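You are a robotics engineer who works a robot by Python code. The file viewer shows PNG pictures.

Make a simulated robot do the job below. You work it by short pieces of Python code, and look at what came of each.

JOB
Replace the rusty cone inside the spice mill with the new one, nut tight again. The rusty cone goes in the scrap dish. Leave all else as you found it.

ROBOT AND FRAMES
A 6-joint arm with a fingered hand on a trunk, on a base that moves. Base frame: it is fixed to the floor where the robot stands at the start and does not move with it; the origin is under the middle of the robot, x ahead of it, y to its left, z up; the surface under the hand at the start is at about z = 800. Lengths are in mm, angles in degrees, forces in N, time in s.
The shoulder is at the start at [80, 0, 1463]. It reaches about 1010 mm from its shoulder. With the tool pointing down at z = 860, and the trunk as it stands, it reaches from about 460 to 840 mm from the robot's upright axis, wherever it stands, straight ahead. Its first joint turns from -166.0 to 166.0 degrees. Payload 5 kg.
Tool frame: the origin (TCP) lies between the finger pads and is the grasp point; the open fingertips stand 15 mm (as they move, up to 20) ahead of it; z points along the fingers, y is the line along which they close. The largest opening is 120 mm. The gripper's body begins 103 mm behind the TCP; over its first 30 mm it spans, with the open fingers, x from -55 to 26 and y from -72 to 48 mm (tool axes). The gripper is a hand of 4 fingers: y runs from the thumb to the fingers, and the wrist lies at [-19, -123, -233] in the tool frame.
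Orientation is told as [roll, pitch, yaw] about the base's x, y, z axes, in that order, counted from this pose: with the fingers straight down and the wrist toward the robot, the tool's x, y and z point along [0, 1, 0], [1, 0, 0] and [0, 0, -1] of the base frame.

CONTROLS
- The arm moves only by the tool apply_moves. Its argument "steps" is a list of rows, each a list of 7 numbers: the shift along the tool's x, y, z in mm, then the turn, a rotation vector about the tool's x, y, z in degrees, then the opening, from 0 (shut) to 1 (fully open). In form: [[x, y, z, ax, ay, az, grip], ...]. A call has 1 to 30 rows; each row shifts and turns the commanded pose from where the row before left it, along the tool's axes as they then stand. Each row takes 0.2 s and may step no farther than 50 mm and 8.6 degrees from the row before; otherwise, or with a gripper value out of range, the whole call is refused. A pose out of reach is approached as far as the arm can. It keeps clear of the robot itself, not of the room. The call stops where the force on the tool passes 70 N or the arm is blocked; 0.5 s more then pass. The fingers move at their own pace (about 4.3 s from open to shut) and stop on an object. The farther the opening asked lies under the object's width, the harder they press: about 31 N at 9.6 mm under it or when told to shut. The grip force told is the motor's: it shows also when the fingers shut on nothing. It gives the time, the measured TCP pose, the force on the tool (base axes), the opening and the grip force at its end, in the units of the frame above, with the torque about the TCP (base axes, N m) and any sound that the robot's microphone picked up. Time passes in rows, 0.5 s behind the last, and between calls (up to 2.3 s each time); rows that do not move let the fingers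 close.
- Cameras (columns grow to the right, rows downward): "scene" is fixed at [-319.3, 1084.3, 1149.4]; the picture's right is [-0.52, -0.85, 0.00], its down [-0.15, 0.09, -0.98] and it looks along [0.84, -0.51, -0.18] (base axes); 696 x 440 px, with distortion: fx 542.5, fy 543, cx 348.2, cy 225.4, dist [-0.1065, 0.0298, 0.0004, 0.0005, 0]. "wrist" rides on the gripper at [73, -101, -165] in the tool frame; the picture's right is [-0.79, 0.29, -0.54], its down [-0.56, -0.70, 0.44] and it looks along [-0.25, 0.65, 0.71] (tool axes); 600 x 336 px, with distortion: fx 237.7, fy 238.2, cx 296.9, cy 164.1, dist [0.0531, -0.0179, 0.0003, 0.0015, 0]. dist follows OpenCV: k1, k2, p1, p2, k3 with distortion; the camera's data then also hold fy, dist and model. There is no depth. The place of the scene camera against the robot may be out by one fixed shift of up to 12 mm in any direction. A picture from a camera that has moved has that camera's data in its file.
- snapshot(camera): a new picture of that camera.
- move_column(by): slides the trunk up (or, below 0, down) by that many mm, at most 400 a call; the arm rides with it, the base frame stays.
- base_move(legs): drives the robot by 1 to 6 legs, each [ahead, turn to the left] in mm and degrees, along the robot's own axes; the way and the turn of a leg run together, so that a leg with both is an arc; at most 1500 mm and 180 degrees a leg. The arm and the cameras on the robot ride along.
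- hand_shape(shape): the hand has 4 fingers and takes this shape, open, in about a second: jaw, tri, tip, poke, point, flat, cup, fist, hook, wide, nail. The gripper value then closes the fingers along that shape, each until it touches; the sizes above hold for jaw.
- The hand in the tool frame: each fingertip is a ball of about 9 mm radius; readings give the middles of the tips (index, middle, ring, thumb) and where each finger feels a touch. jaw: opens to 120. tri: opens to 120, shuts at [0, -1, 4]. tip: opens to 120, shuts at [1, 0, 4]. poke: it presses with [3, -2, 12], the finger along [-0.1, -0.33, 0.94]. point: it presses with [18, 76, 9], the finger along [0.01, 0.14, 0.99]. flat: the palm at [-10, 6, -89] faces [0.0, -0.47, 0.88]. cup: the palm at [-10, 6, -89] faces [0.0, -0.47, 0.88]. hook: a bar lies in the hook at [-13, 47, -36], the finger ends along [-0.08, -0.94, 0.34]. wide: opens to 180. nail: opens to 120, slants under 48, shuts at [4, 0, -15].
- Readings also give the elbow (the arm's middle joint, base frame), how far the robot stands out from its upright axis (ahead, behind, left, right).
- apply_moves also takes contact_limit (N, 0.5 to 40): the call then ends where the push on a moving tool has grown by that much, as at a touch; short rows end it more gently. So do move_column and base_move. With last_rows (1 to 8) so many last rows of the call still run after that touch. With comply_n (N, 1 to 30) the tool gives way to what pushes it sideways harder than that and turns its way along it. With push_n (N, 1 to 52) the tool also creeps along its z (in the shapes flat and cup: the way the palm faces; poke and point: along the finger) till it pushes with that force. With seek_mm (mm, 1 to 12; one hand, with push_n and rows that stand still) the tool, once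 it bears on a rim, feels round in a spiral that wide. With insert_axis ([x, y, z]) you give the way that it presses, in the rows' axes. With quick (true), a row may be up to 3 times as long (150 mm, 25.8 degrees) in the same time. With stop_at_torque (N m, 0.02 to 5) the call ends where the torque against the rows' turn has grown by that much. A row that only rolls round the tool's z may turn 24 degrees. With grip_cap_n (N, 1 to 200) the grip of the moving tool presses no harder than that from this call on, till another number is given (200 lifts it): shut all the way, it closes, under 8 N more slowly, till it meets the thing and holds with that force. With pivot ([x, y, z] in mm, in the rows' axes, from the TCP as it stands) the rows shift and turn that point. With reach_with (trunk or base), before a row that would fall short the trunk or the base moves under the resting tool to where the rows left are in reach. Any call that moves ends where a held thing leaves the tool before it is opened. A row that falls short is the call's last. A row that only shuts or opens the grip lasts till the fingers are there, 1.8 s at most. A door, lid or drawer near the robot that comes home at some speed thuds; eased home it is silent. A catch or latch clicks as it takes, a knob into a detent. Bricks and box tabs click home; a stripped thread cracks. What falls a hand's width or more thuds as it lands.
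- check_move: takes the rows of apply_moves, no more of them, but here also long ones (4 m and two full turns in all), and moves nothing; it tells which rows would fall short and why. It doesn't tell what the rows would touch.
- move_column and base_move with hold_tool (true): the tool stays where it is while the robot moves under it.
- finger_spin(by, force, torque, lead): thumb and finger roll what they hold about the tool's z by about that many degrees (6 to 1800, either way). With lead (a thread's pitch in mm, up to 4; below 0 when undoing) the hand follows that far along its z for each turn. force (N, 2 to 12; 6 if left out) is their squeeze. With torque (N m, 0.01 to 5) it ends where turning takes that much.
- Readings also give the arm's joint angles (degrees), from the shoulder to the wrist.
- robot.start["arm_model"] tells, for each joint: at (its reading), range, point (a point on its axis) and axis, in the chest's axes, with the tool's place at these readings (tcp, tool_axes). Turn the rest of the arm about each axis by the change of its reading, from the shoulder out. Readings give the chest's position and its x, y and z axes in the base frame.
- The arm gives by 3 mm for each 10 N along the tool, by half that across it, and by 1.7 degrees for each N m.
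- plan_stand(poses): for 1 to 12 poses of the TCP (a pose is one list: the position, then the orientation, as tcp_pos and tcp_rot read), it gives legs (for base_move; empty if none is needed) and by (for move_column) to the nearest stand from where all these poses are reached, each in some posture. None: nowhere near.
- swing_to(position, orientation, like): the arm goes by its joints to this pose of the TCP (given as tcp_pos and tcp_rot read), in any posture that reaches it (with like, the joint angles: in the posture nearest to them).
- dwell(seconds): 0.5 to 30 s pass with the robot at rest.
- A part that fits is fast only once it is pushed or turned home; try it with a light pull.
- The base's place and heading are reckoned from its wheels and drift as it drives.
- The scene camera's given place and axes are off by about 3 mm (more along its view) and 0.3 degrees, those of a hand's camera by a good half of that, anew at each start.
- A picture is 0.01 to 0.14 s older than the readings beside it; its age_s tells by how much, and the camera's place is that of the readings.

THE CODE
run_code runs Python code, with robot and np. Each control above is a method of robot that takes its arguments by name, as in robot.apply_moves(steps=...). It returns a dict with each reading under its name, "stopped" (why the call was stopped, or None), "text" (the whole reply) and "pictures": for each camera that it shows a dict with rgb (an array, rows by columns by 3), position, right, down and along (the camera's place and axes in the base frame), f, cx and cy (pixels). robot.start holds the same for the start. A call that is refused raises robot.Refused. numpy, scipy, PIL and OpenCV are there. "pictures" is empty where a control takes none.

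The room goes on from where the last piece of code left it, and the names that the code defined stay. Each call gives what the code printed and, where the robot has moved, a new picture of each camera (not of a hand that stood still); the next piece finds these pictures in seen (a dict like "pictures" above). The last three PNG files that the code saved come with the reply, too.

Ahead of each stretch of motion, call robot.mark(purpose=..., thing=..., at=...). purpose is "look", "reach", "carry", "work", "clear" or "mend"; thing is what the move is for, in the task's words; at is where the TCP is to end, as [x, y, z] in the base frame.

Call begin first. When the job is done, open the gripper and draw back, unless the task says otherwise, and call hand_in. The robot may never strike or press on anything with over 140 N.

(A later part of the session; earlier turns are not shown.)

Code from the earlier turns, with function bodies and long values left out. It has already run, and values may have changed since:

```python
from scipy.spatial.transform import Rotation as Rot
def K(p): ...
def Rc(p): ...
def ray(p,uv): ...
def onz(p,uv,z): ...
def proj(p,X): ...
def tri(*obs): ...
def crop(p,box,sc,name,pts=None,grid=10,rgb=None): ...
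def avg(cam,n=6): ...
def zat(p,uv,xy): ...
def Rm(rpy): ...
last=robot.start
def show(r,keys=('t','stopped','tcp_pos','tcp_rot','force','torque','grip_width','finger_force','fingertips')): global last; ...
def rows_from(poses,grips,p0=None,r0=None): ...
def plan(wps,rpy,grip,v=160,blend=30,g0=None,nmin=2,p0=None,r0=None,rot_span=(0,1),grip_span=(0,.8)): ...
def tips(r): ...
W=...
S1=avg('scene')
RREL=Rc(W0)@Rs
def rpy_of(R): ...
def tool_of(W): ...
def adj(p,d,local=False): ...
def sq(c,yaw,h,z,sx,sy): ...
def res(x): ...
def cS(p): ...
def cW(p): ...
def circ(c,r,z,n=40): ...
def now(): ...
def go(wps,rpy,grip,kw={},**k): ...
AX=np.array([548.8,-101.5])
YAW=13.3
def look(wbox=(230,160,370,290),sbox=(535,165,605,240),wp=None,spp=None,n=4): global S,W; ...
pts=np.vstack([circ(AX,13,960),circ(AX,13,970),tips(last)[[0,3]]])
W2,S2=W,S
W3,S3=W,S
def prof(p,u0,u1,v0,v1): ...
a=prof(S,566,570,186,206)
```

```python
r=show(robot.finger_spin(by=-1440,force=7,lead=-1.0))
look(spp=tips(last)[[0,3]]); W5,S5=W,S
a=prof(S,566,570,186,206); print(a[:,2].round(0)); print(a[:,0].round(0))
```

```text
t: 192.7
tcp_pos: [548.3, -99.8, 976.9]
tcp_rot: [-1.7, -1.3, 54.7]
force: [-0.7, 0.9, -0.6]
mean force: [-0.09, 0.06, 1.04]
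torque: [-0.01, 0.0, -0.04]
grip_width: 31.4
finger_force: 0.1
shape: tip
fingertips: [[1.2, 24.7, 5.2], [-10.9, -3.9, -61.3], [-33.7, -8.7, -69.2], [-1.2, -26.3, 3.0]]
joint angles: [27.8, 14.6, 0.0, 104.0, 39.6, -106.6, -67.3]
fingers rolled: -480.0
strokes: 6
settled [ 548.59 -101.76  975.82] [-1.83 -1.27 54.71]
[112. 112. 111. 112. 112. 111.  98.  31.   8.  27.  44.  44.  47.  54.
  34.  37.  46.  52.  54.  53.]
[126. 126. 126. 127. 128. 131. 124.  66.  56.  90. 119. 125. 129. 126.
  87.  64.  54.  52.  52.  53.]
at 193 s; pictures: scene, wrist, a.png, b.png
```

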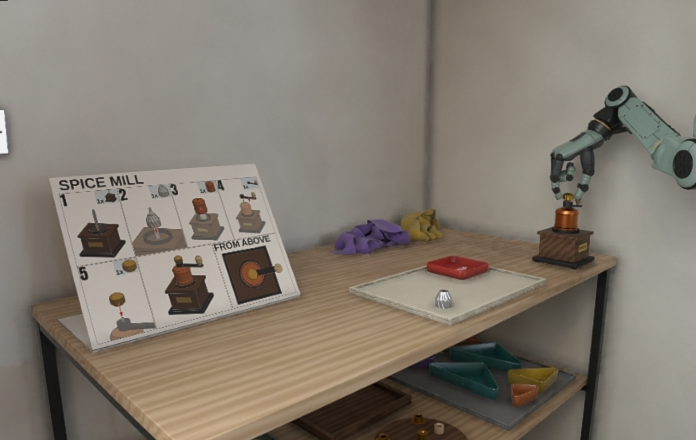

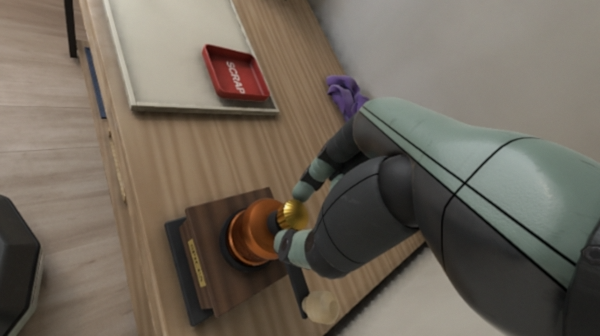

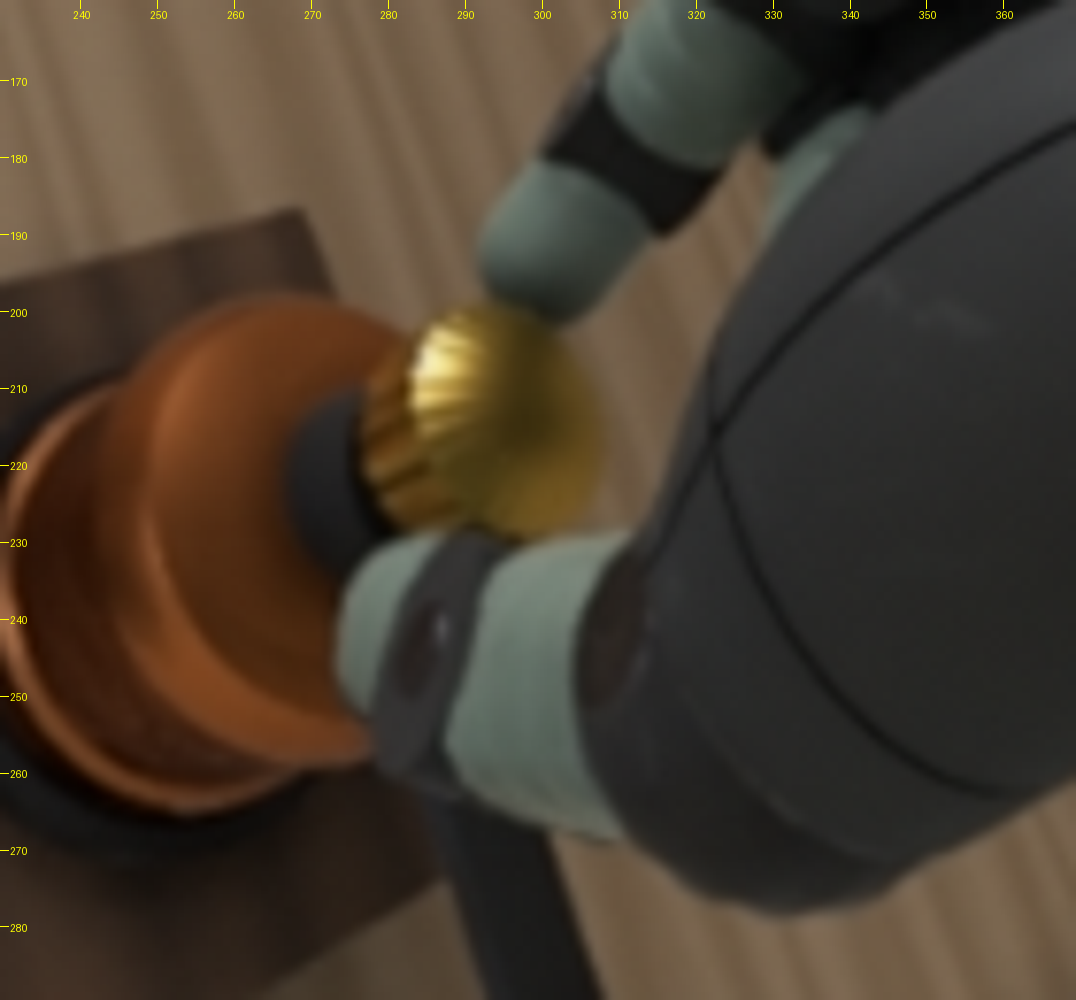

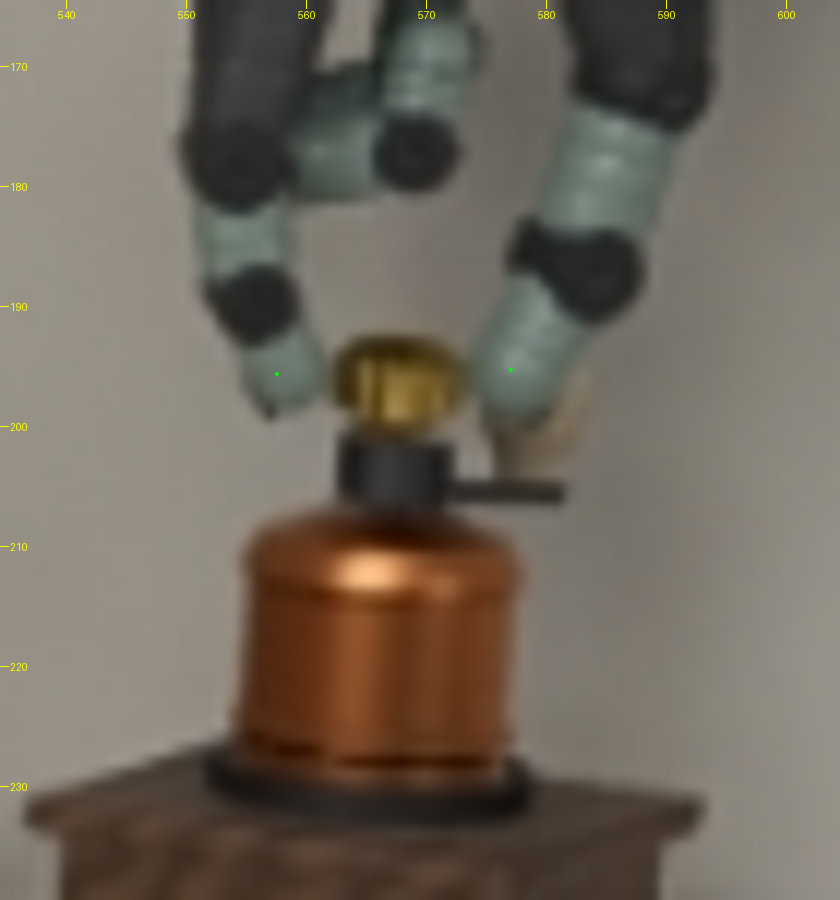

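```python
def est():
    p,r=now(); return (p+np.array(last['tcp_pos']))/2,(r+np.array(last['tcp_rot']))/2
p,r_=est()
r=go([(*AX,973.0)],[0,0,YAW],0.32,p0=p,r0=r_)
r=show(robot.finger_spin(by=-1440,force=7,lead=-1.0))
look(spp=tips(last)[[0,3]]); W6,S6=W,S
a=prof(S,566,570,186,206); print(a[:,2].round(0)); print(a[:,0].round(0))
```

```text
t: 194.8
tcp_pos: [549.5, -101.1, 973.6]
tcp_rot: [0.1, -0.3, 13.4]
force: [-0.6, 0.4, 0.0]
torque: [-0.03, 0.05, 0.0]
grip_width: 38.3
finger_force: 0.0
shape: tip
fingertips: [[0.3, 28.3, 4.3], [-11.6, -5.0, -56.0], [-33.2, -8.1, -65.1], [0.6, -30.6, 3.7]]
joint angles: [22.9, 4.8, 0.0, 116.8, 21.1, -90.0, -30.2]
joints allow a turn about the tool's z of: [100.0, -50.0]
t: 215.5
tcp_pos: [548.2, -100.6, 978.2]
tcp_rot: [-0.4, -0.3, 43.6]
force: [-0.4, -0.1, -0.2]
torque: [-0.03, 0.0, 0.02]
grip_width: 22.7
finger_force: 7.2
shape: tip
fingertips: [[1.9, 17.5, 5.4], [-10.8, -2.5, -69.2], [-33.7, -5.8, -77.5], [0.0, -22.8, 2.7]]
touch: [[1.3, 11.6, 5.5], -, -, [0.7, -13.9, 2.7]]
joint angles: [26.9, 12.4, 0.0, 107.8, 35.6, -102.7, -57.1]
fingers rolled: -150.0
strokes: 3
stopped: it has come off its thread and is still held
settled [ 549.76 -101.59  977.82] [-0.63 -0.23 43.46]
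[112. 113. 113. 110.  88.  35.  13.  51.  48.  43.  45.  34.  52.  98.
  77.  57.  52.  54.  54.  54.]
[126. 127. 128. 129. 115.  76.  69. 122. 127. 122. 117.  92.  92. 120.
  87.  61.  53.  53.  52.  53.]
at 216 s; pictures: scene, wrist, a.png, b.png
```

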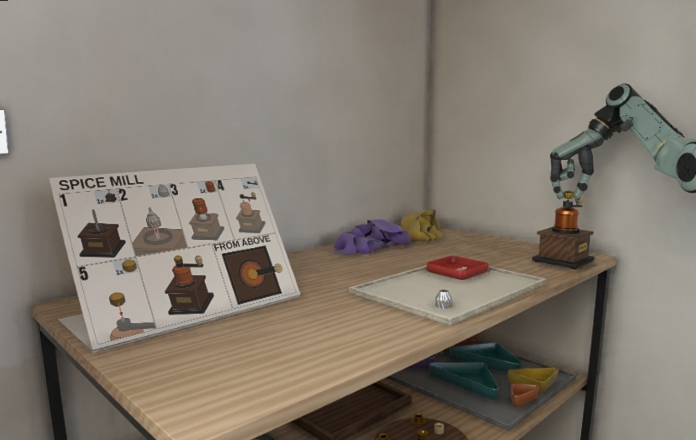

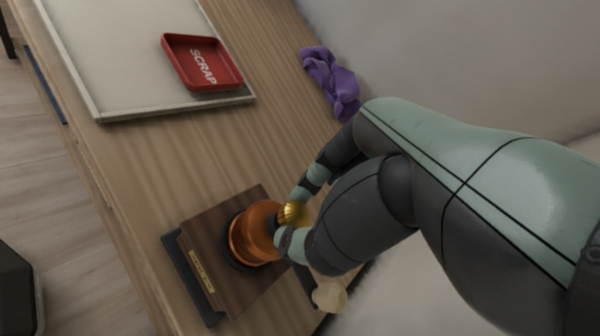

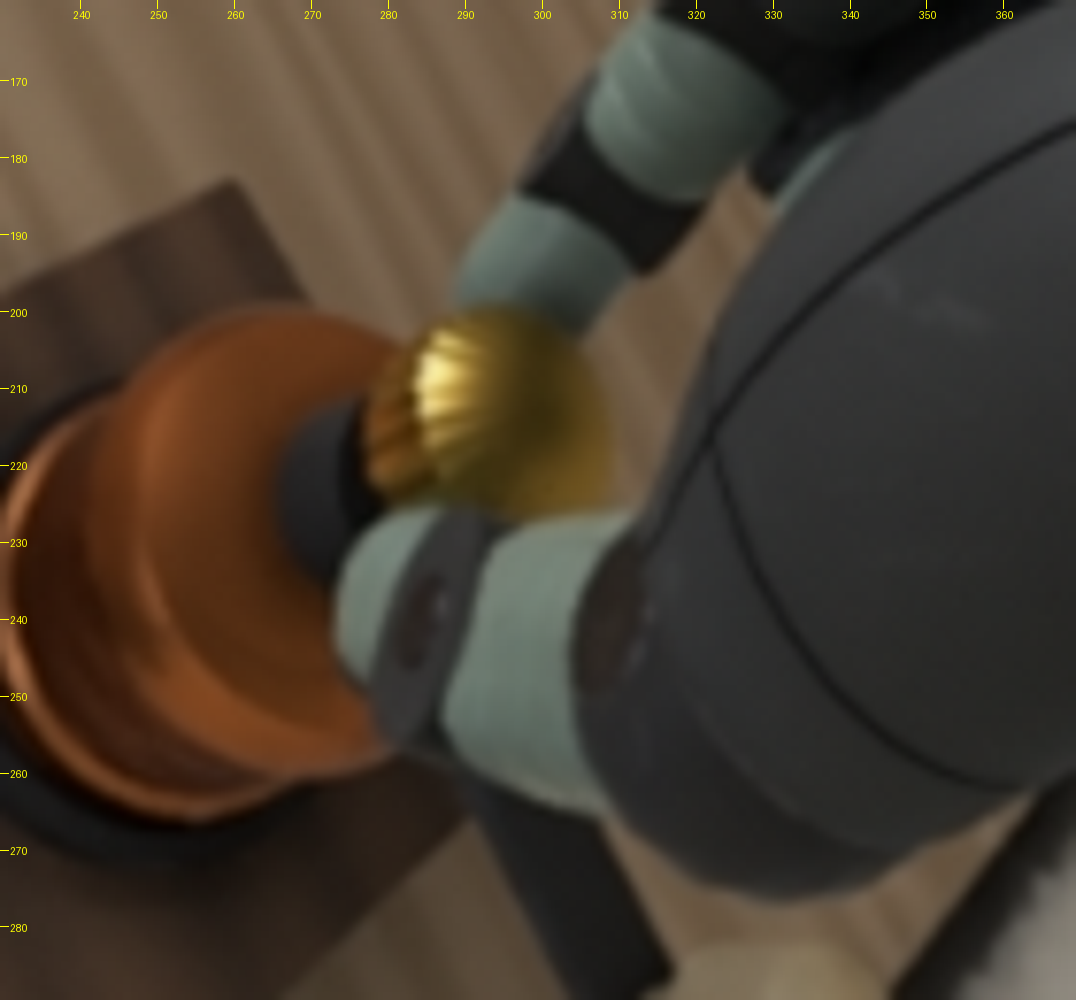

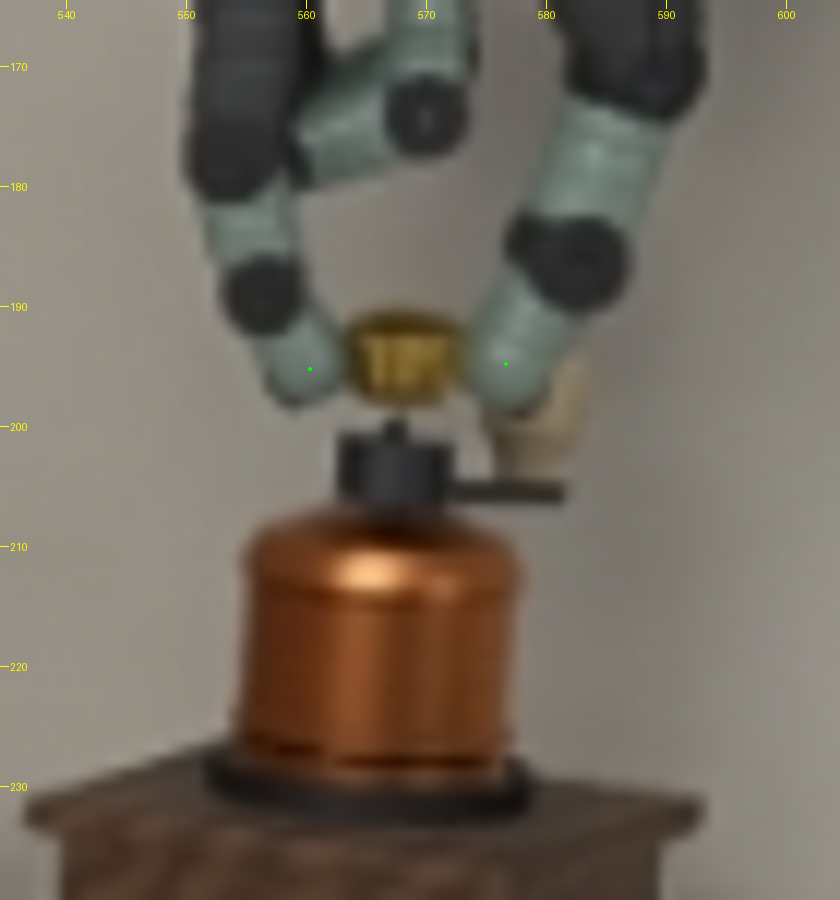

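```python
def T(u,v):
    a=np.radians(12.2); return np.array([438.5+u*np.cos(a)-v*np.sin(a),106.4+u*np.sin(a)+v*np.cos(a)])
def go(wps,rpy,grip,kw={},**k):
    if 'p0' not in k:
        p,r=est(); k['p0']=p;k['r0']=r
    return show(robot.apply_moves(steps=plan(wps,rpy,grip,**k),**kw))
NUT=T(65,40)
robot.mark(purpose='carry',thing='nut',at=[*map(float,NUT),819])
r=go([(549,-101,1015),(*NUT,990),(*NUT,830)],[0,0,YAW],0,kw=dict(grip_cap_n=8),v=200,blend=90)
look(sbox=(470,230,560,300),spp=tips(last)[[0,3]]); W7,S7=W,S
```

```text
t: 219.3
tcp_pos: [493.4, 159.2, 829.6]
tcp_rot: [0.0, -0.2, 13.6]
force: [-1.0, 0.0, -1.0]
torque: [0.0, -0.04, -0.05]
grip_width: 21.4
finger_force: 8.4
shape: tip
fingertips: [[0.3, 17.8, 5.3], [-10.8, -2.5, -69.2], [-33.7, -5.8, -77.5], [0.0, -22.8, 2.7]]
touch: [[-0.5, 12.1, 4.6], -, -, [1.7, -14.7, 2.9]]
joint angles: [-20.7, -8.9, 0.0, 106.7, -5.0, -60.9, 8.0]
joints allow a turn about the tool's z of: [100.0, -130.0]
settled [492.69 157.27 831.18] [-0.28 -0.18 13.49]
at 219 s; pictures: scene, wrist, a.png, b.png
```

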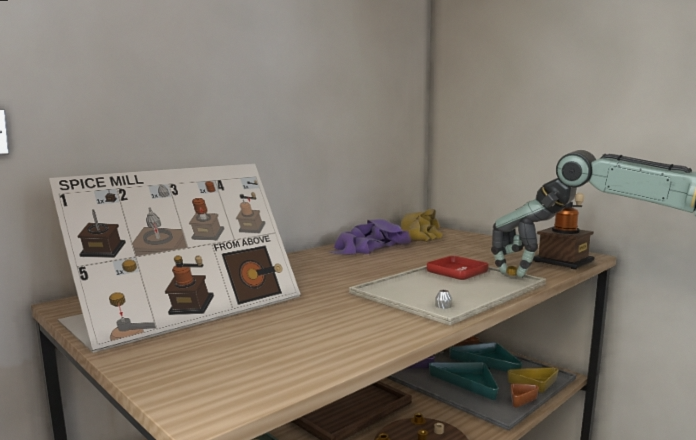

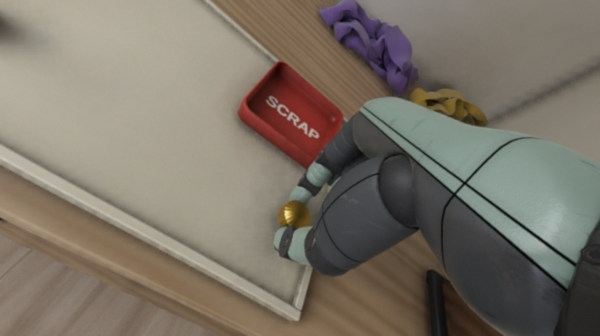

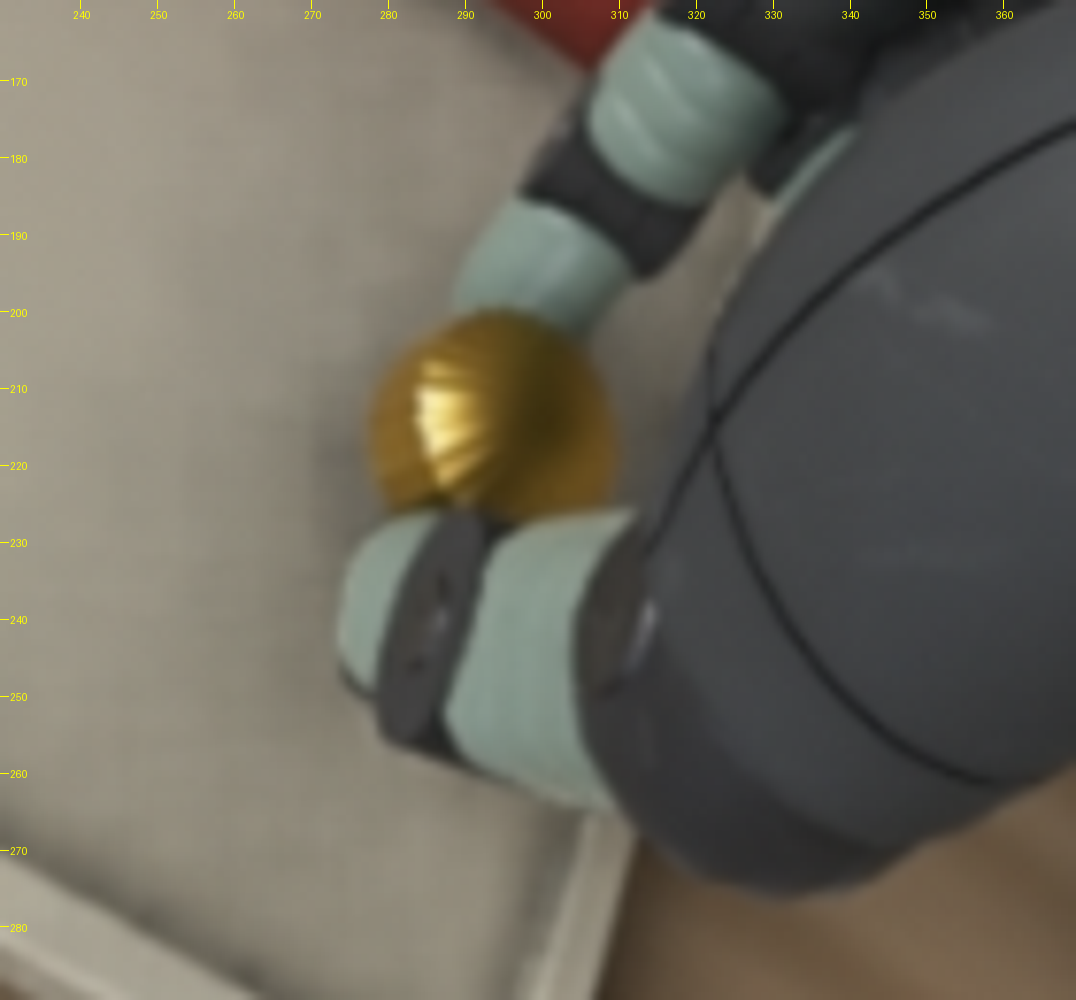

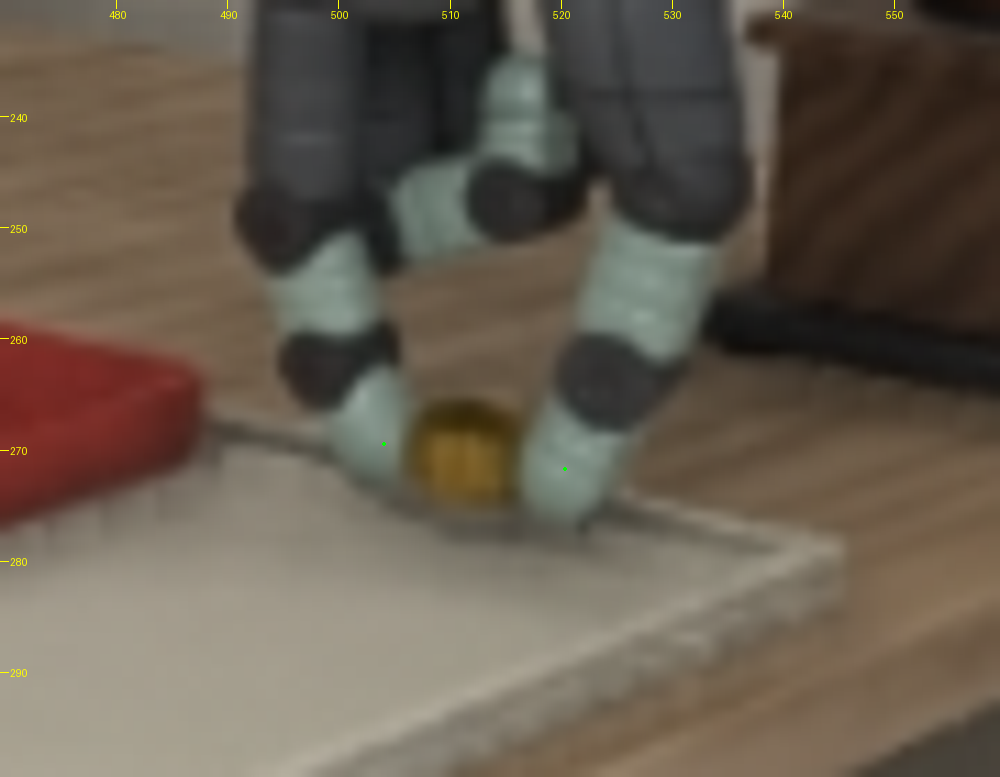

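```python
r=show(robot.apply_moves(steps=[[0,0,3,0,0,0,0]]*2+[[0,0,1.5,0,0,0,0]]*10,contact_limit=2.5))
print(now())
```

```text
t: 220.7
tcp_pos: [493.3, 160.5, 823.7]
tcp_rot: [0.0, -0.3, 13.6]
force: [0.6, 0.8, 1.3]
torque: [-0.01, -0.04, 0.0]
grip_width: 21.3
finger_force: 8.2
shape: tip
fingertips: [[0.3, 17.8, 5.3], [-10.8, -2.5, -69.2], [-33.7, -5.8, -77.5], [0.0, -22.8, 2.7]]
touch: [[0.7, 12.8, 5.7], -, -, [0.4, -14.7, 2.9]]
joint angles: [-20.6, -8.8, 0.0, 105.5, -5.0, -59.7, 8.0]
joints allow a turn about the tool's z of: [110.0, -140.0]
stopped in row 5: the force on the tool changed by as much as was asked; the commanded pose now lies on the row's line, as far along as the tool got
(array([493.66, 158.39, 822.15]), array([-0.2 , -0.17, 13.43]))
at 221 s; pictures: scene, wrist
```

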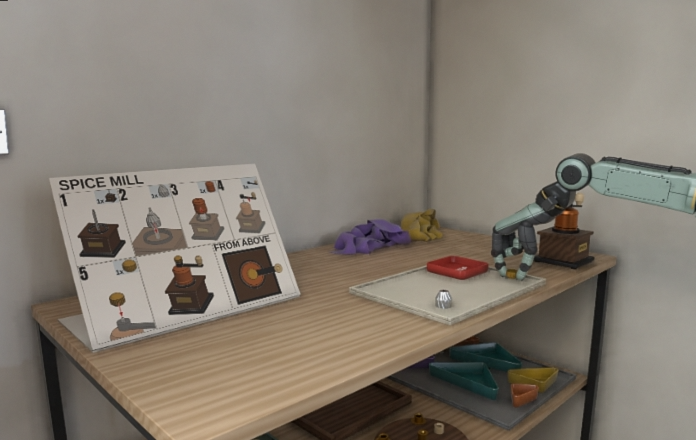

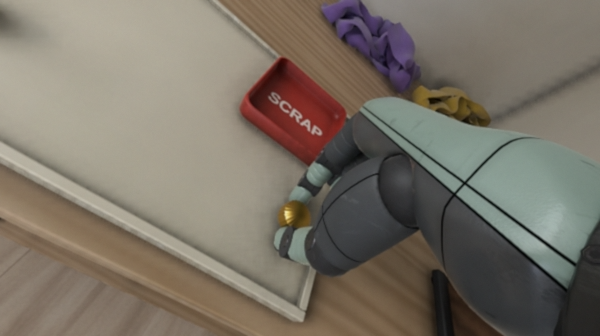

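```python
r=show(robot.dwell(seconds=0.5))
look(sbox=(480,245,550,300),spp=tips(last)[[0,3]]); W8,S8=W,S
```

```text
t: 221.2
tcp_pos: [493.4, 160.5, 823.7]
tcp_rot: [0.0, -0.3, 13.6]
force: [0.2, 0.5, 0.1]
mean force: [-0.49, -0.02, 0.29]
torque: [0.01, -0.03, 0.01]
grip_width: 21.3
finger_force: 8.0
shape: tip
fingertips: [[0.3, 17.8, 5.3], [-10.8, -2.5, -69.2], [-33.7, -5.8, -77.5], [0.0, -22.8, 2.7]]
touch: [[1.3, 12.4, 6.3], -, -, [1.8, -14.6, 2.4]]
joint angles: [-20.6, -8.8, 0.0, 105.5, -5.0, -59.7, 8.0]
settled [493.77 158.39 822.06] [-0.21 -0.17 13.44]
at 221 s; pictures: scene, wrist, a.png, b.png
```

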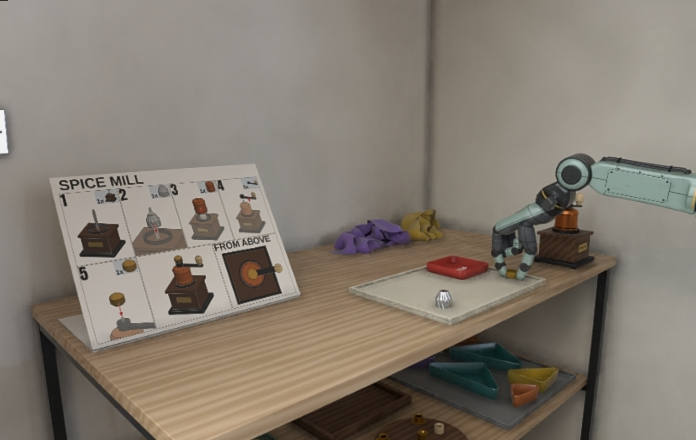

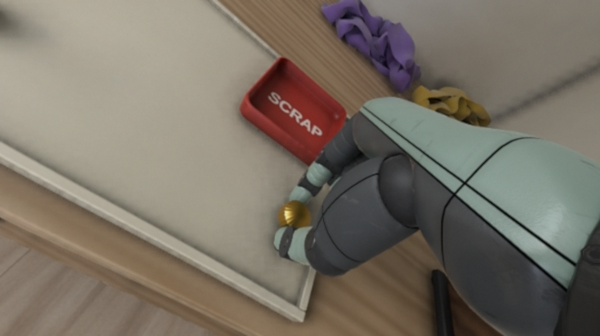

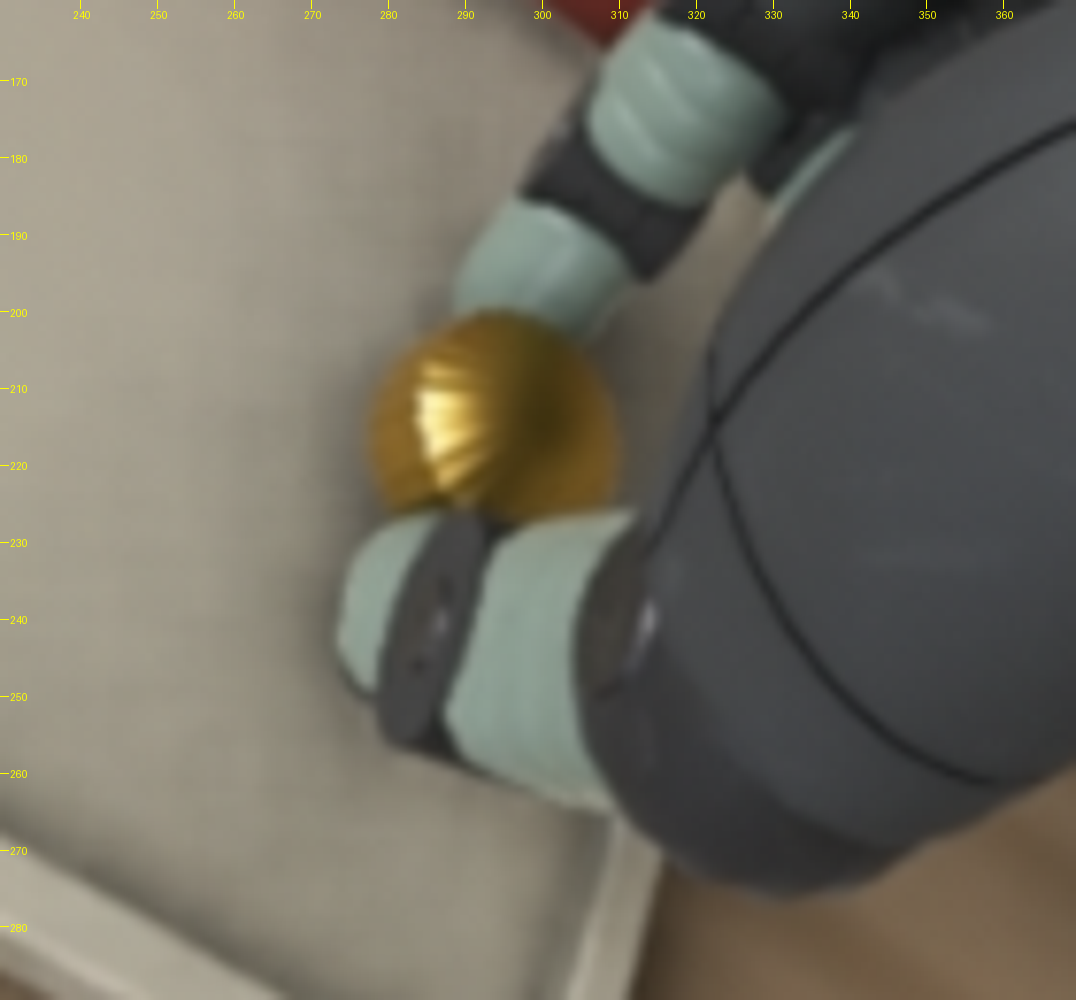

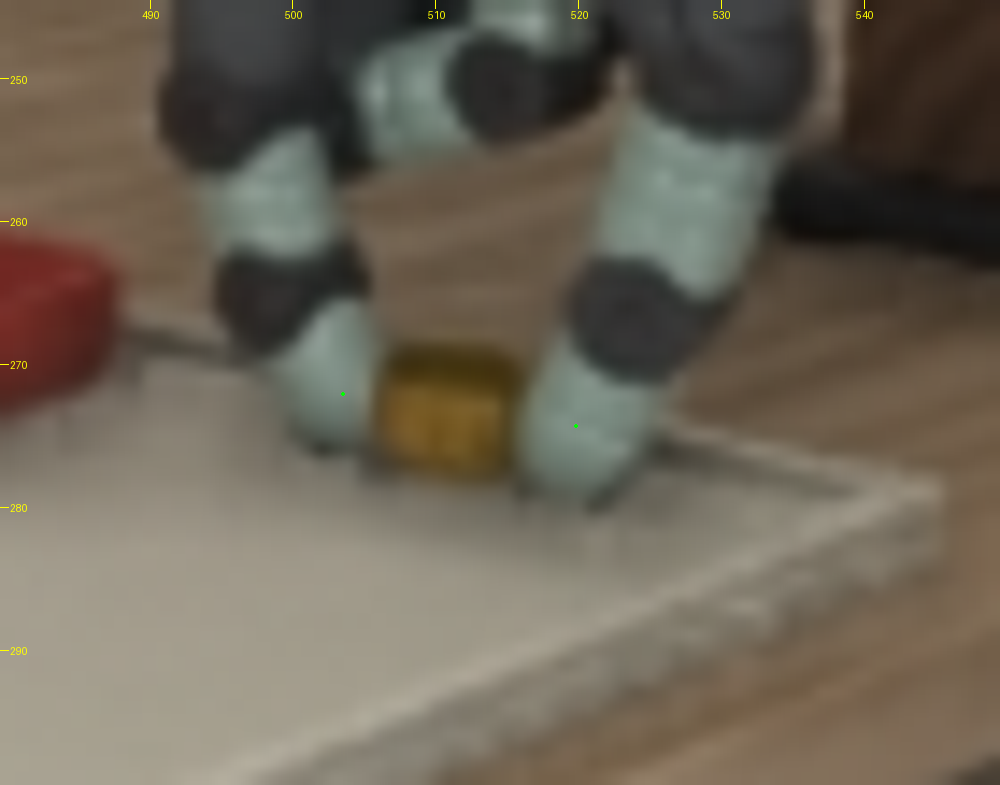

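```python
r=show(robot.apply_moves(steps=[[0,0,1,0,0,0,0]]*7,contact_limit=3.5))
print(now())
```

```text
t: 222.5
tcp_pos: [493.0, 160.9, 823.7]
tcp_rot: [0.0, -0.3, 13.6]
force: [0.0, -0.1, 0.3]
torque: [-0.02, -0.03, 0.0]
grip_width: 21.6
finger_force: 8.2
shape: tip
fingertips: [[0.3, 17.8, 5.3], [-10.8, -2.5, -69.2], [-33.7, -5.8, -77.5], [0.0, -22.8, 2.7]]
touch: [[1.7, 13.2, 5.4], -, -, [0.5, -14.7, 4.0]]
joint angles: [-20.7, -8.8, 0.0, 105.5, -5.0, -59.7, 8.1]
joints allow a turn about the tool's z of: [110.0, -140.0]
stopped in row 4: the force on the tool changed by as much as was asked; the commanded pose now lies on the row's line, as far along as the tool got
(array([493.3 , 158.79, 822.08]), array([-0.2 , -0.18, 13.43]))
at 222 s; pictures: scene, wrist
```

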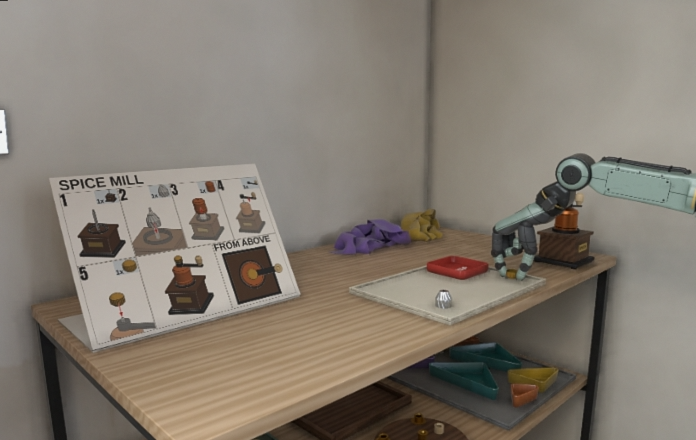

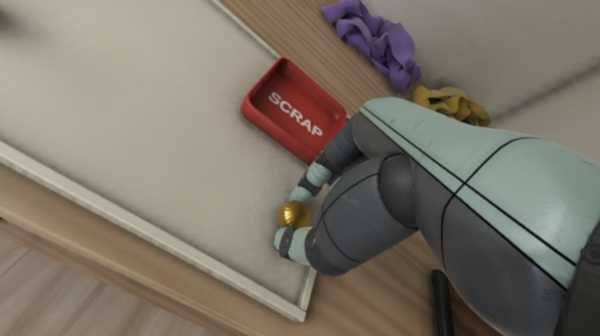

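```python
NUTTCP=est()[0]
robot.mark(purpose='clear',thing='nut',at=[*map(float,NUT),823])
r=show(robot.apply_moves(steps=[[0,0,0,0,0,0,.34]]))
look(sbox=(480,245,550,300),wp=np.vstack([circ(NUTTCP,13,810),circ(NUTTCP,13,820)])); W9,S9=W,S
def crank_pts(c,rpy,z0=0):
    R=Rot.from_euler('xyz',rpy,degrees=True).as_matrix()
    P=[circ((0,0),11,0,24),circ((0,0),11,15,24),circ((0,-70),11,17,24),circ((0,-70),11,31,24)]
    for x in(-7.5,7.5):
        for z in(4,8): P.append([[x,y,z] for y in np.linspace(-12,-78,14)])
    return np.vstack(P)@R.T+np.array(c)
P=crank_pts([*AX,943.5],[5.3,0,YAW])
crop(W5,(260,200,360,336),7,'c.png',pts=proj(W5,P))
crop(S6,(555,185,595,215),25,'b.png',pts=proj(S6,P),grid=5)
```

```text
t: 224.2
tcp_pos: [493.1, 161.0, 823.5]
tcp_rot: [0.0, -0.2, 13.6]
force: [0.5, -0.3, 0.0]
mean force: [-0.01, -0.07, 0.62]
torque: [0.0, 0.0, 0.02]
grip_width: 39.6
finger_force: 0.0
shape: tip
fingertips: [[0.7, 25.7, 3.3], [-11.7, -4.1, -58.9], [-32.8, -8.2, -67.2], [-0.2, -24.6, 3.6]]
joint angles: [-20.7, -8.8, 0.0, 105.5, -5.0, -59.8, 8.1]
joints allow a turn about the tool's z of: [110.0, -140.0]
settled [493.42 158.82 821.95] [-0.22 -0.15 13.43]
at 224 s; pictures: scene, wrist, a.png, c.png, b.png
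```

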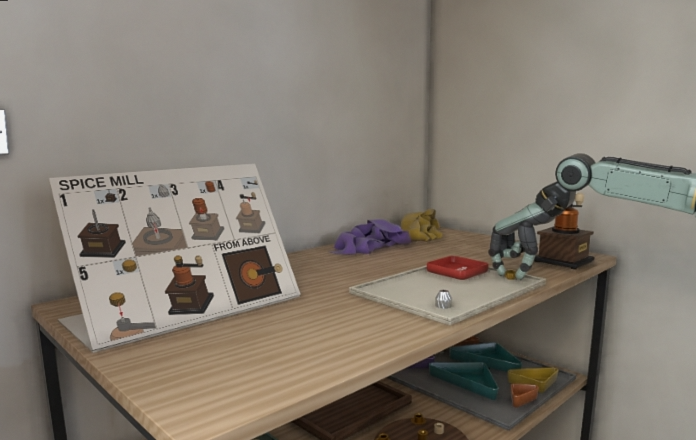

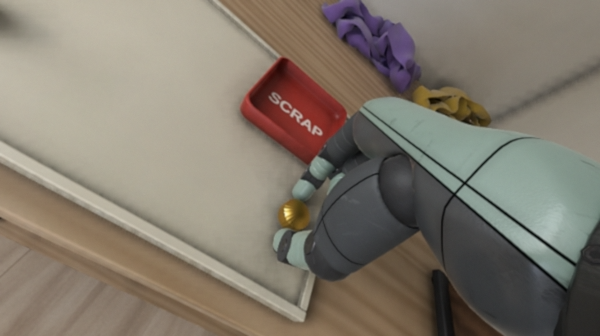

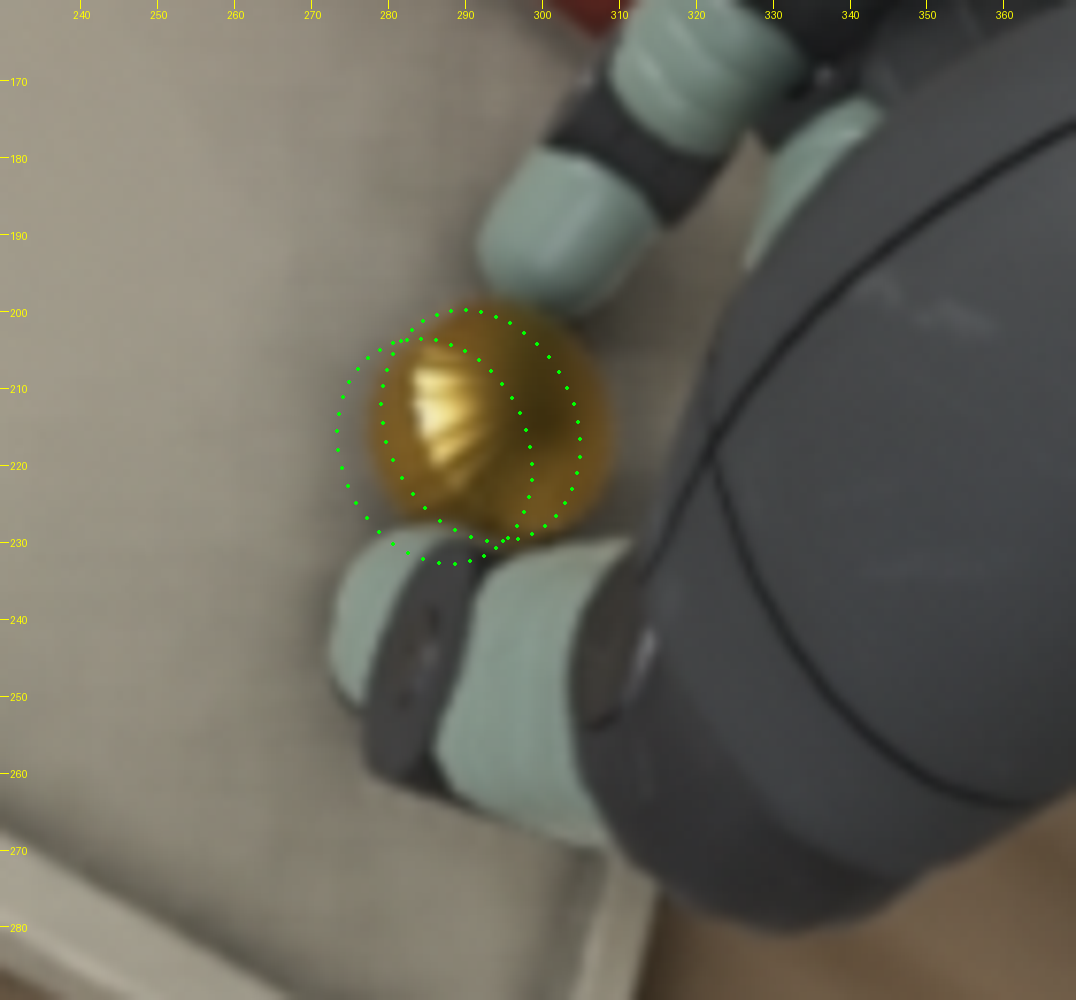

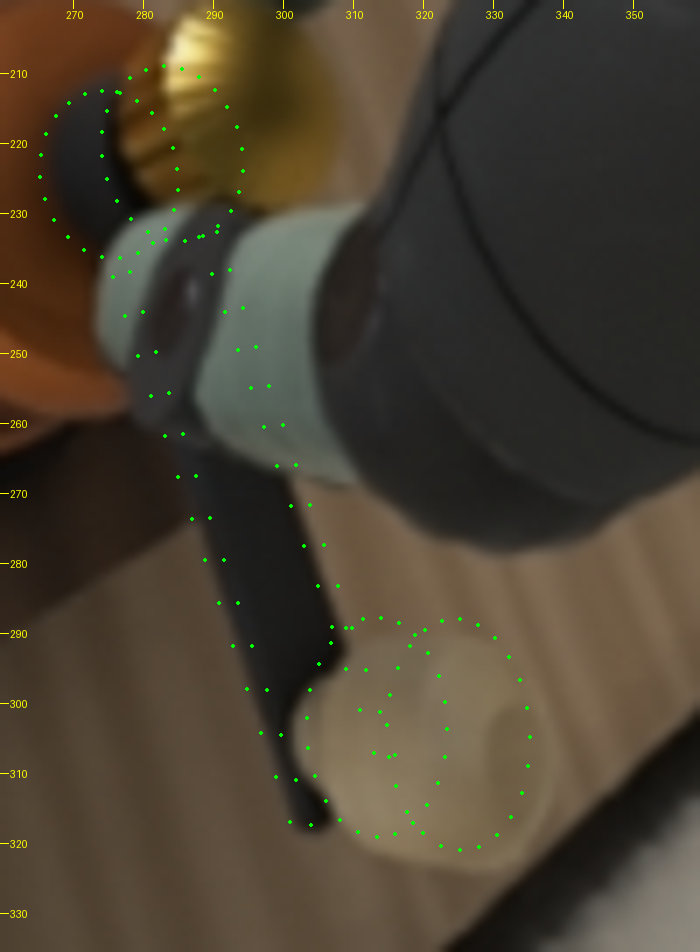

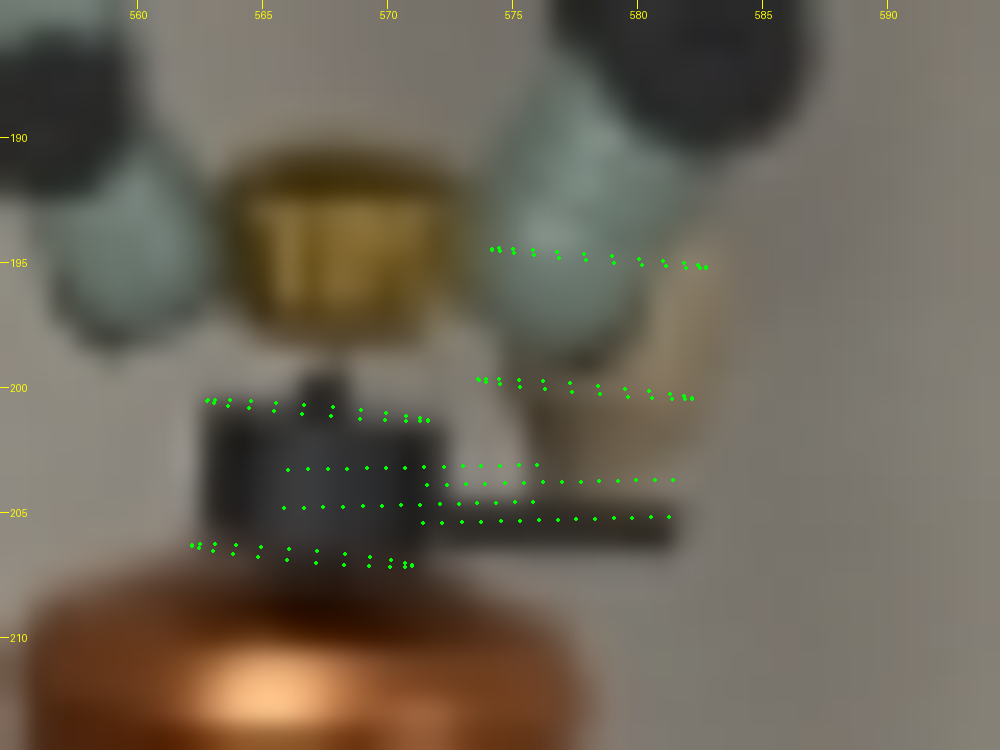

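```python
TREL=np.array([72.7,-101.4,-164.5])
RREL=RREL@(Rm([0,0,0]).T@Rm([0.17,-0.05,0.13]))
print(now(),last['tcp_pos'],last['tcp_rot'])
class F: pass
F.p,F.r=est(); F.v=np.ones(3)*.35
NUTTCP=F.p.copy()
def upd(target=None,rpy=None,stopped=False):
    m,mr=est()
    if target is None: F.p,F.r,F.v=m,mr,np.ones(3)*.35; return
    v=F.v+.12
    if stopped: v=v+np.array([.1,.1,100])
    k=v/(v+.35); F.p=np.array(target,float)+k*(m-np.array(target,float)); F.v=(1-k)*v; F.r=(np.array(rpy)+mr)/2
    print('meas',m,mr,'filt',F.p)
def go(wps,rpy,grip,kw={},**k):
    r=show(robot.apply_moves(steps=plan(wps,rpy,grip,p0=F.p,r0=F.r,**k),**kw)); upd(wps[-1],rpy,bool(r['stopped'])); return r
HUB=(548.9,-102.2,955.5)
robot.mark(purpose='reach',thing='crank',at=list(HUB))
r=go([(*NUTTCP[:2],990),(549.5,-105,1020),(549.3,-104.3,980)],[5,0,YAW],.34,v=200,blend=90,rot_span=(.1,.9))
look(); W10,S10=W,S
crop(W,(215,170,335,290),9,'a.png',pts=proj(W,np.vstack([crank_pts([*AX,943.5],[5.3,0,YAW])[:48],[[*AX,962.7]],[sq(AX,YAW,53.5,880.3,1,1)]])))
```

```text
(array([493.51, 160.2 , 822.02]), array([-0.05, -0.2 , 13.56])) [493.1, 161.0, 823.5] [0.0, -0.2, 13.6]
t: 228.4
tcp_pos: [548.6, -103.5, 981.0]
tcp_rot: [5.0, 0.3, 13.2]
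force: [0.7, 0.5, -0.5]
torque: [0.01, -0.01, 0.02]
grip_width: 41.3
finger_force: 0.1
shape: tip
fingertips: [[0.7, 29.6, 5.0], [-12.3, -3.9, -55.3], [-32.6, -8.4, -64.8], [-0.1, -31.3, 3.7]]
joint angles: [25.5, 7.1, 0.0, 114.9, 25.4, -93.7, -28.9]
joints allow a turn about the tool's z of: [100.0, -50.0]
meas [ 548.82 -103.66  980.56] [ 5.07  0.25 13.2 ] filt [ 549.03 -103.93  980.32]
settled [ 549.04 -103.82  980.11] [ 5.14  0.19 13.2 ]
at 228 s; pictures: scene, wrist, b.png, a.png
```

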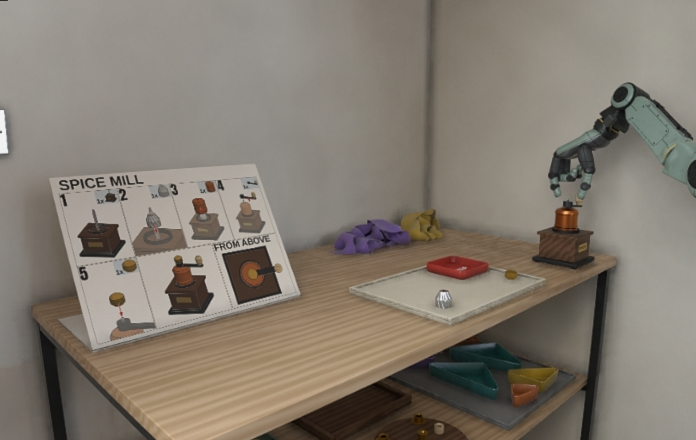

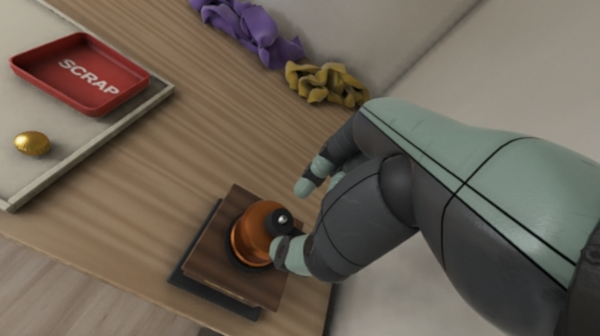

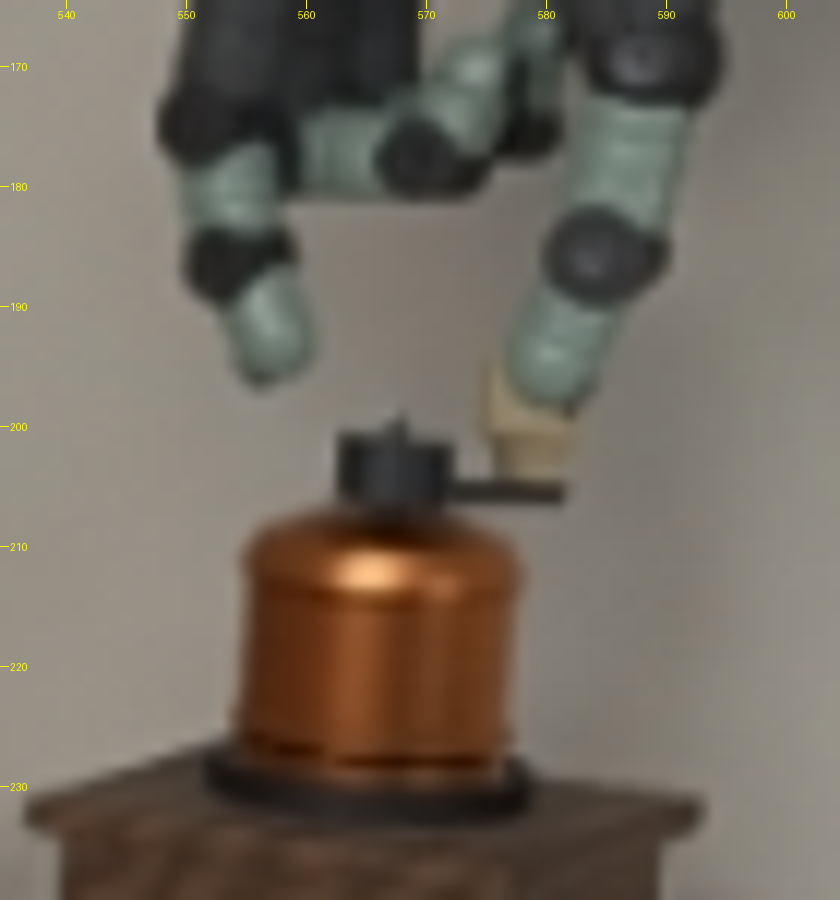

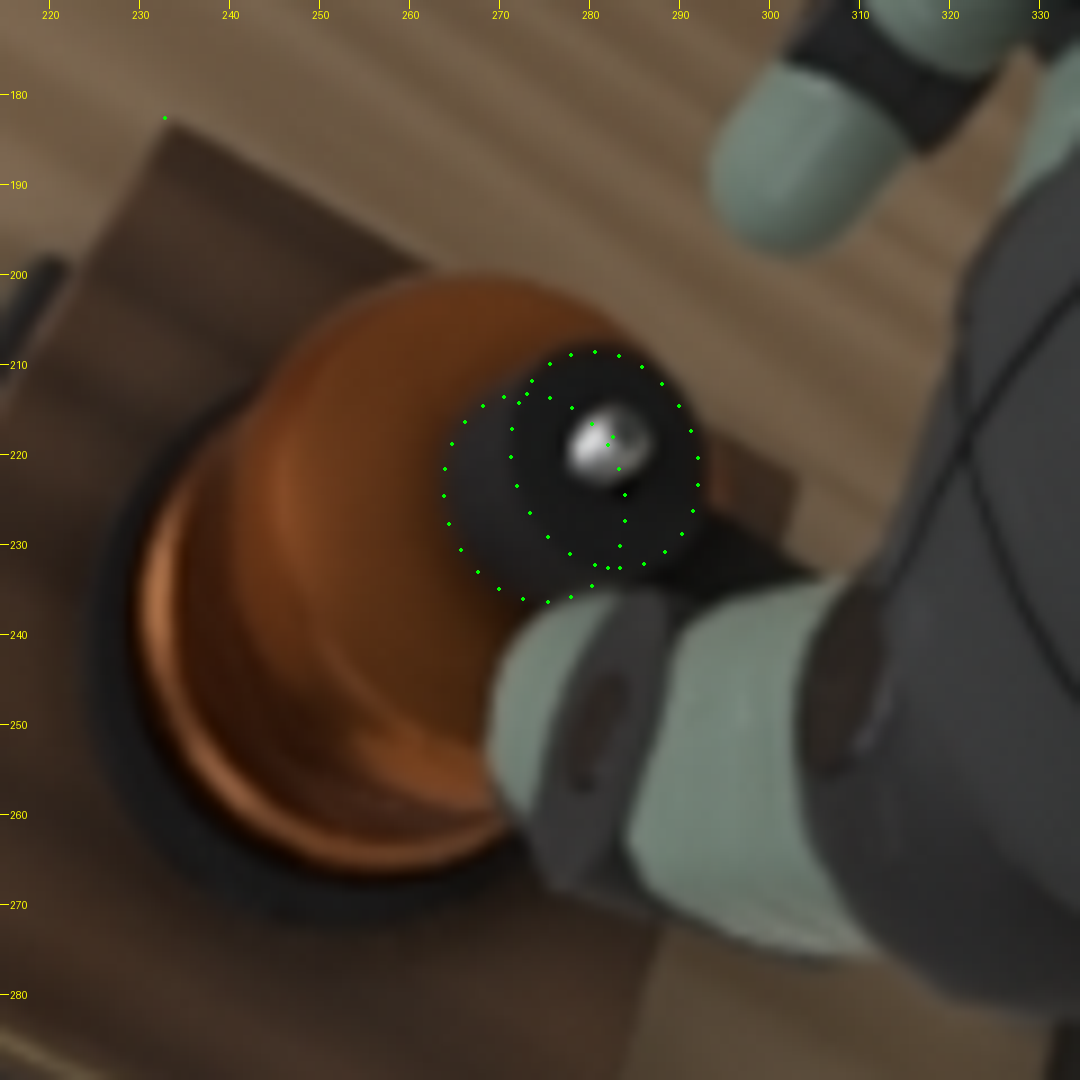

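```python
AX=np.array([548.9,-102.0])
HUB=(549.5,-103.0,955.8)
r=go([HUB],[5,0,YAW],.28,v=70,kw=dict(contact_limit=6))
r=show(robot.apply_moves(steps=[[0,0,0,0,0,0,0]]*3,grip_cap_n=18))
look(spp=tips(last)[[0,3]]); W11,S11=W,S
```

```text
t: 229.8
tcp_pos: [549.7, -104.0, 956.9]
tcp_rot: [5.0, 0.3, 13.2]
force: [0.8, -0.1, -0.6]
torque: [-0.02, 0.02, 0.0]
grip_width: 34.9
finger_force: 0.0
shape: tip
fingertips: [[0.0, 25.9, 5.1], [-10.8, -4.4, -56.0], [-32.6, -8.4, -64.8], [-0.4, -26.5, 2.4]]
joint angles: [25.4, 5.9, 0.0, 112.2, 25.3, -90.1, -30.5]
joints allow a turn about the tool's z of: [100.0, -60.0]
meas [ 549.65 -103.91  955.83] [ 5.03  0.25 13.23] filt [ 549.57 -103.43  955.82]
t: 231.7
tcp_pos: [549.6, -104.4, 956.8]
tcp_rot: [4.9, 0.3, 13.2]
force: [-0.7, -1.3, 0.8]
mean force: [-0.18, -0.29, 0.22]
torque: [-0.02, 0.01, 0.03]
grip_width: 20.6
finger_force: 11.3
shape: tip
fingertips: [[2.4, 17.7, 4.3], [-10.5, -5.1, -66.1], [-32.6, -7.0, -73.9], [0.1, -19.3, 2.4]]
touch: [[3.0, 12.3, 5.1], -, -, [1.7, -11.7, 3.0]]
joint angles: [25.4, 5.8, 0.0, 112.3, 25.3, -90.0, -30.5]
joints allow a turn about the tool's z of: [100.0, -60.0]
settled [ 549.57 -104.24  954.76] [ 5.02  0.17 13.2 ]
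at 232 s; pictures: scene, wrist, a.png, b.png
```

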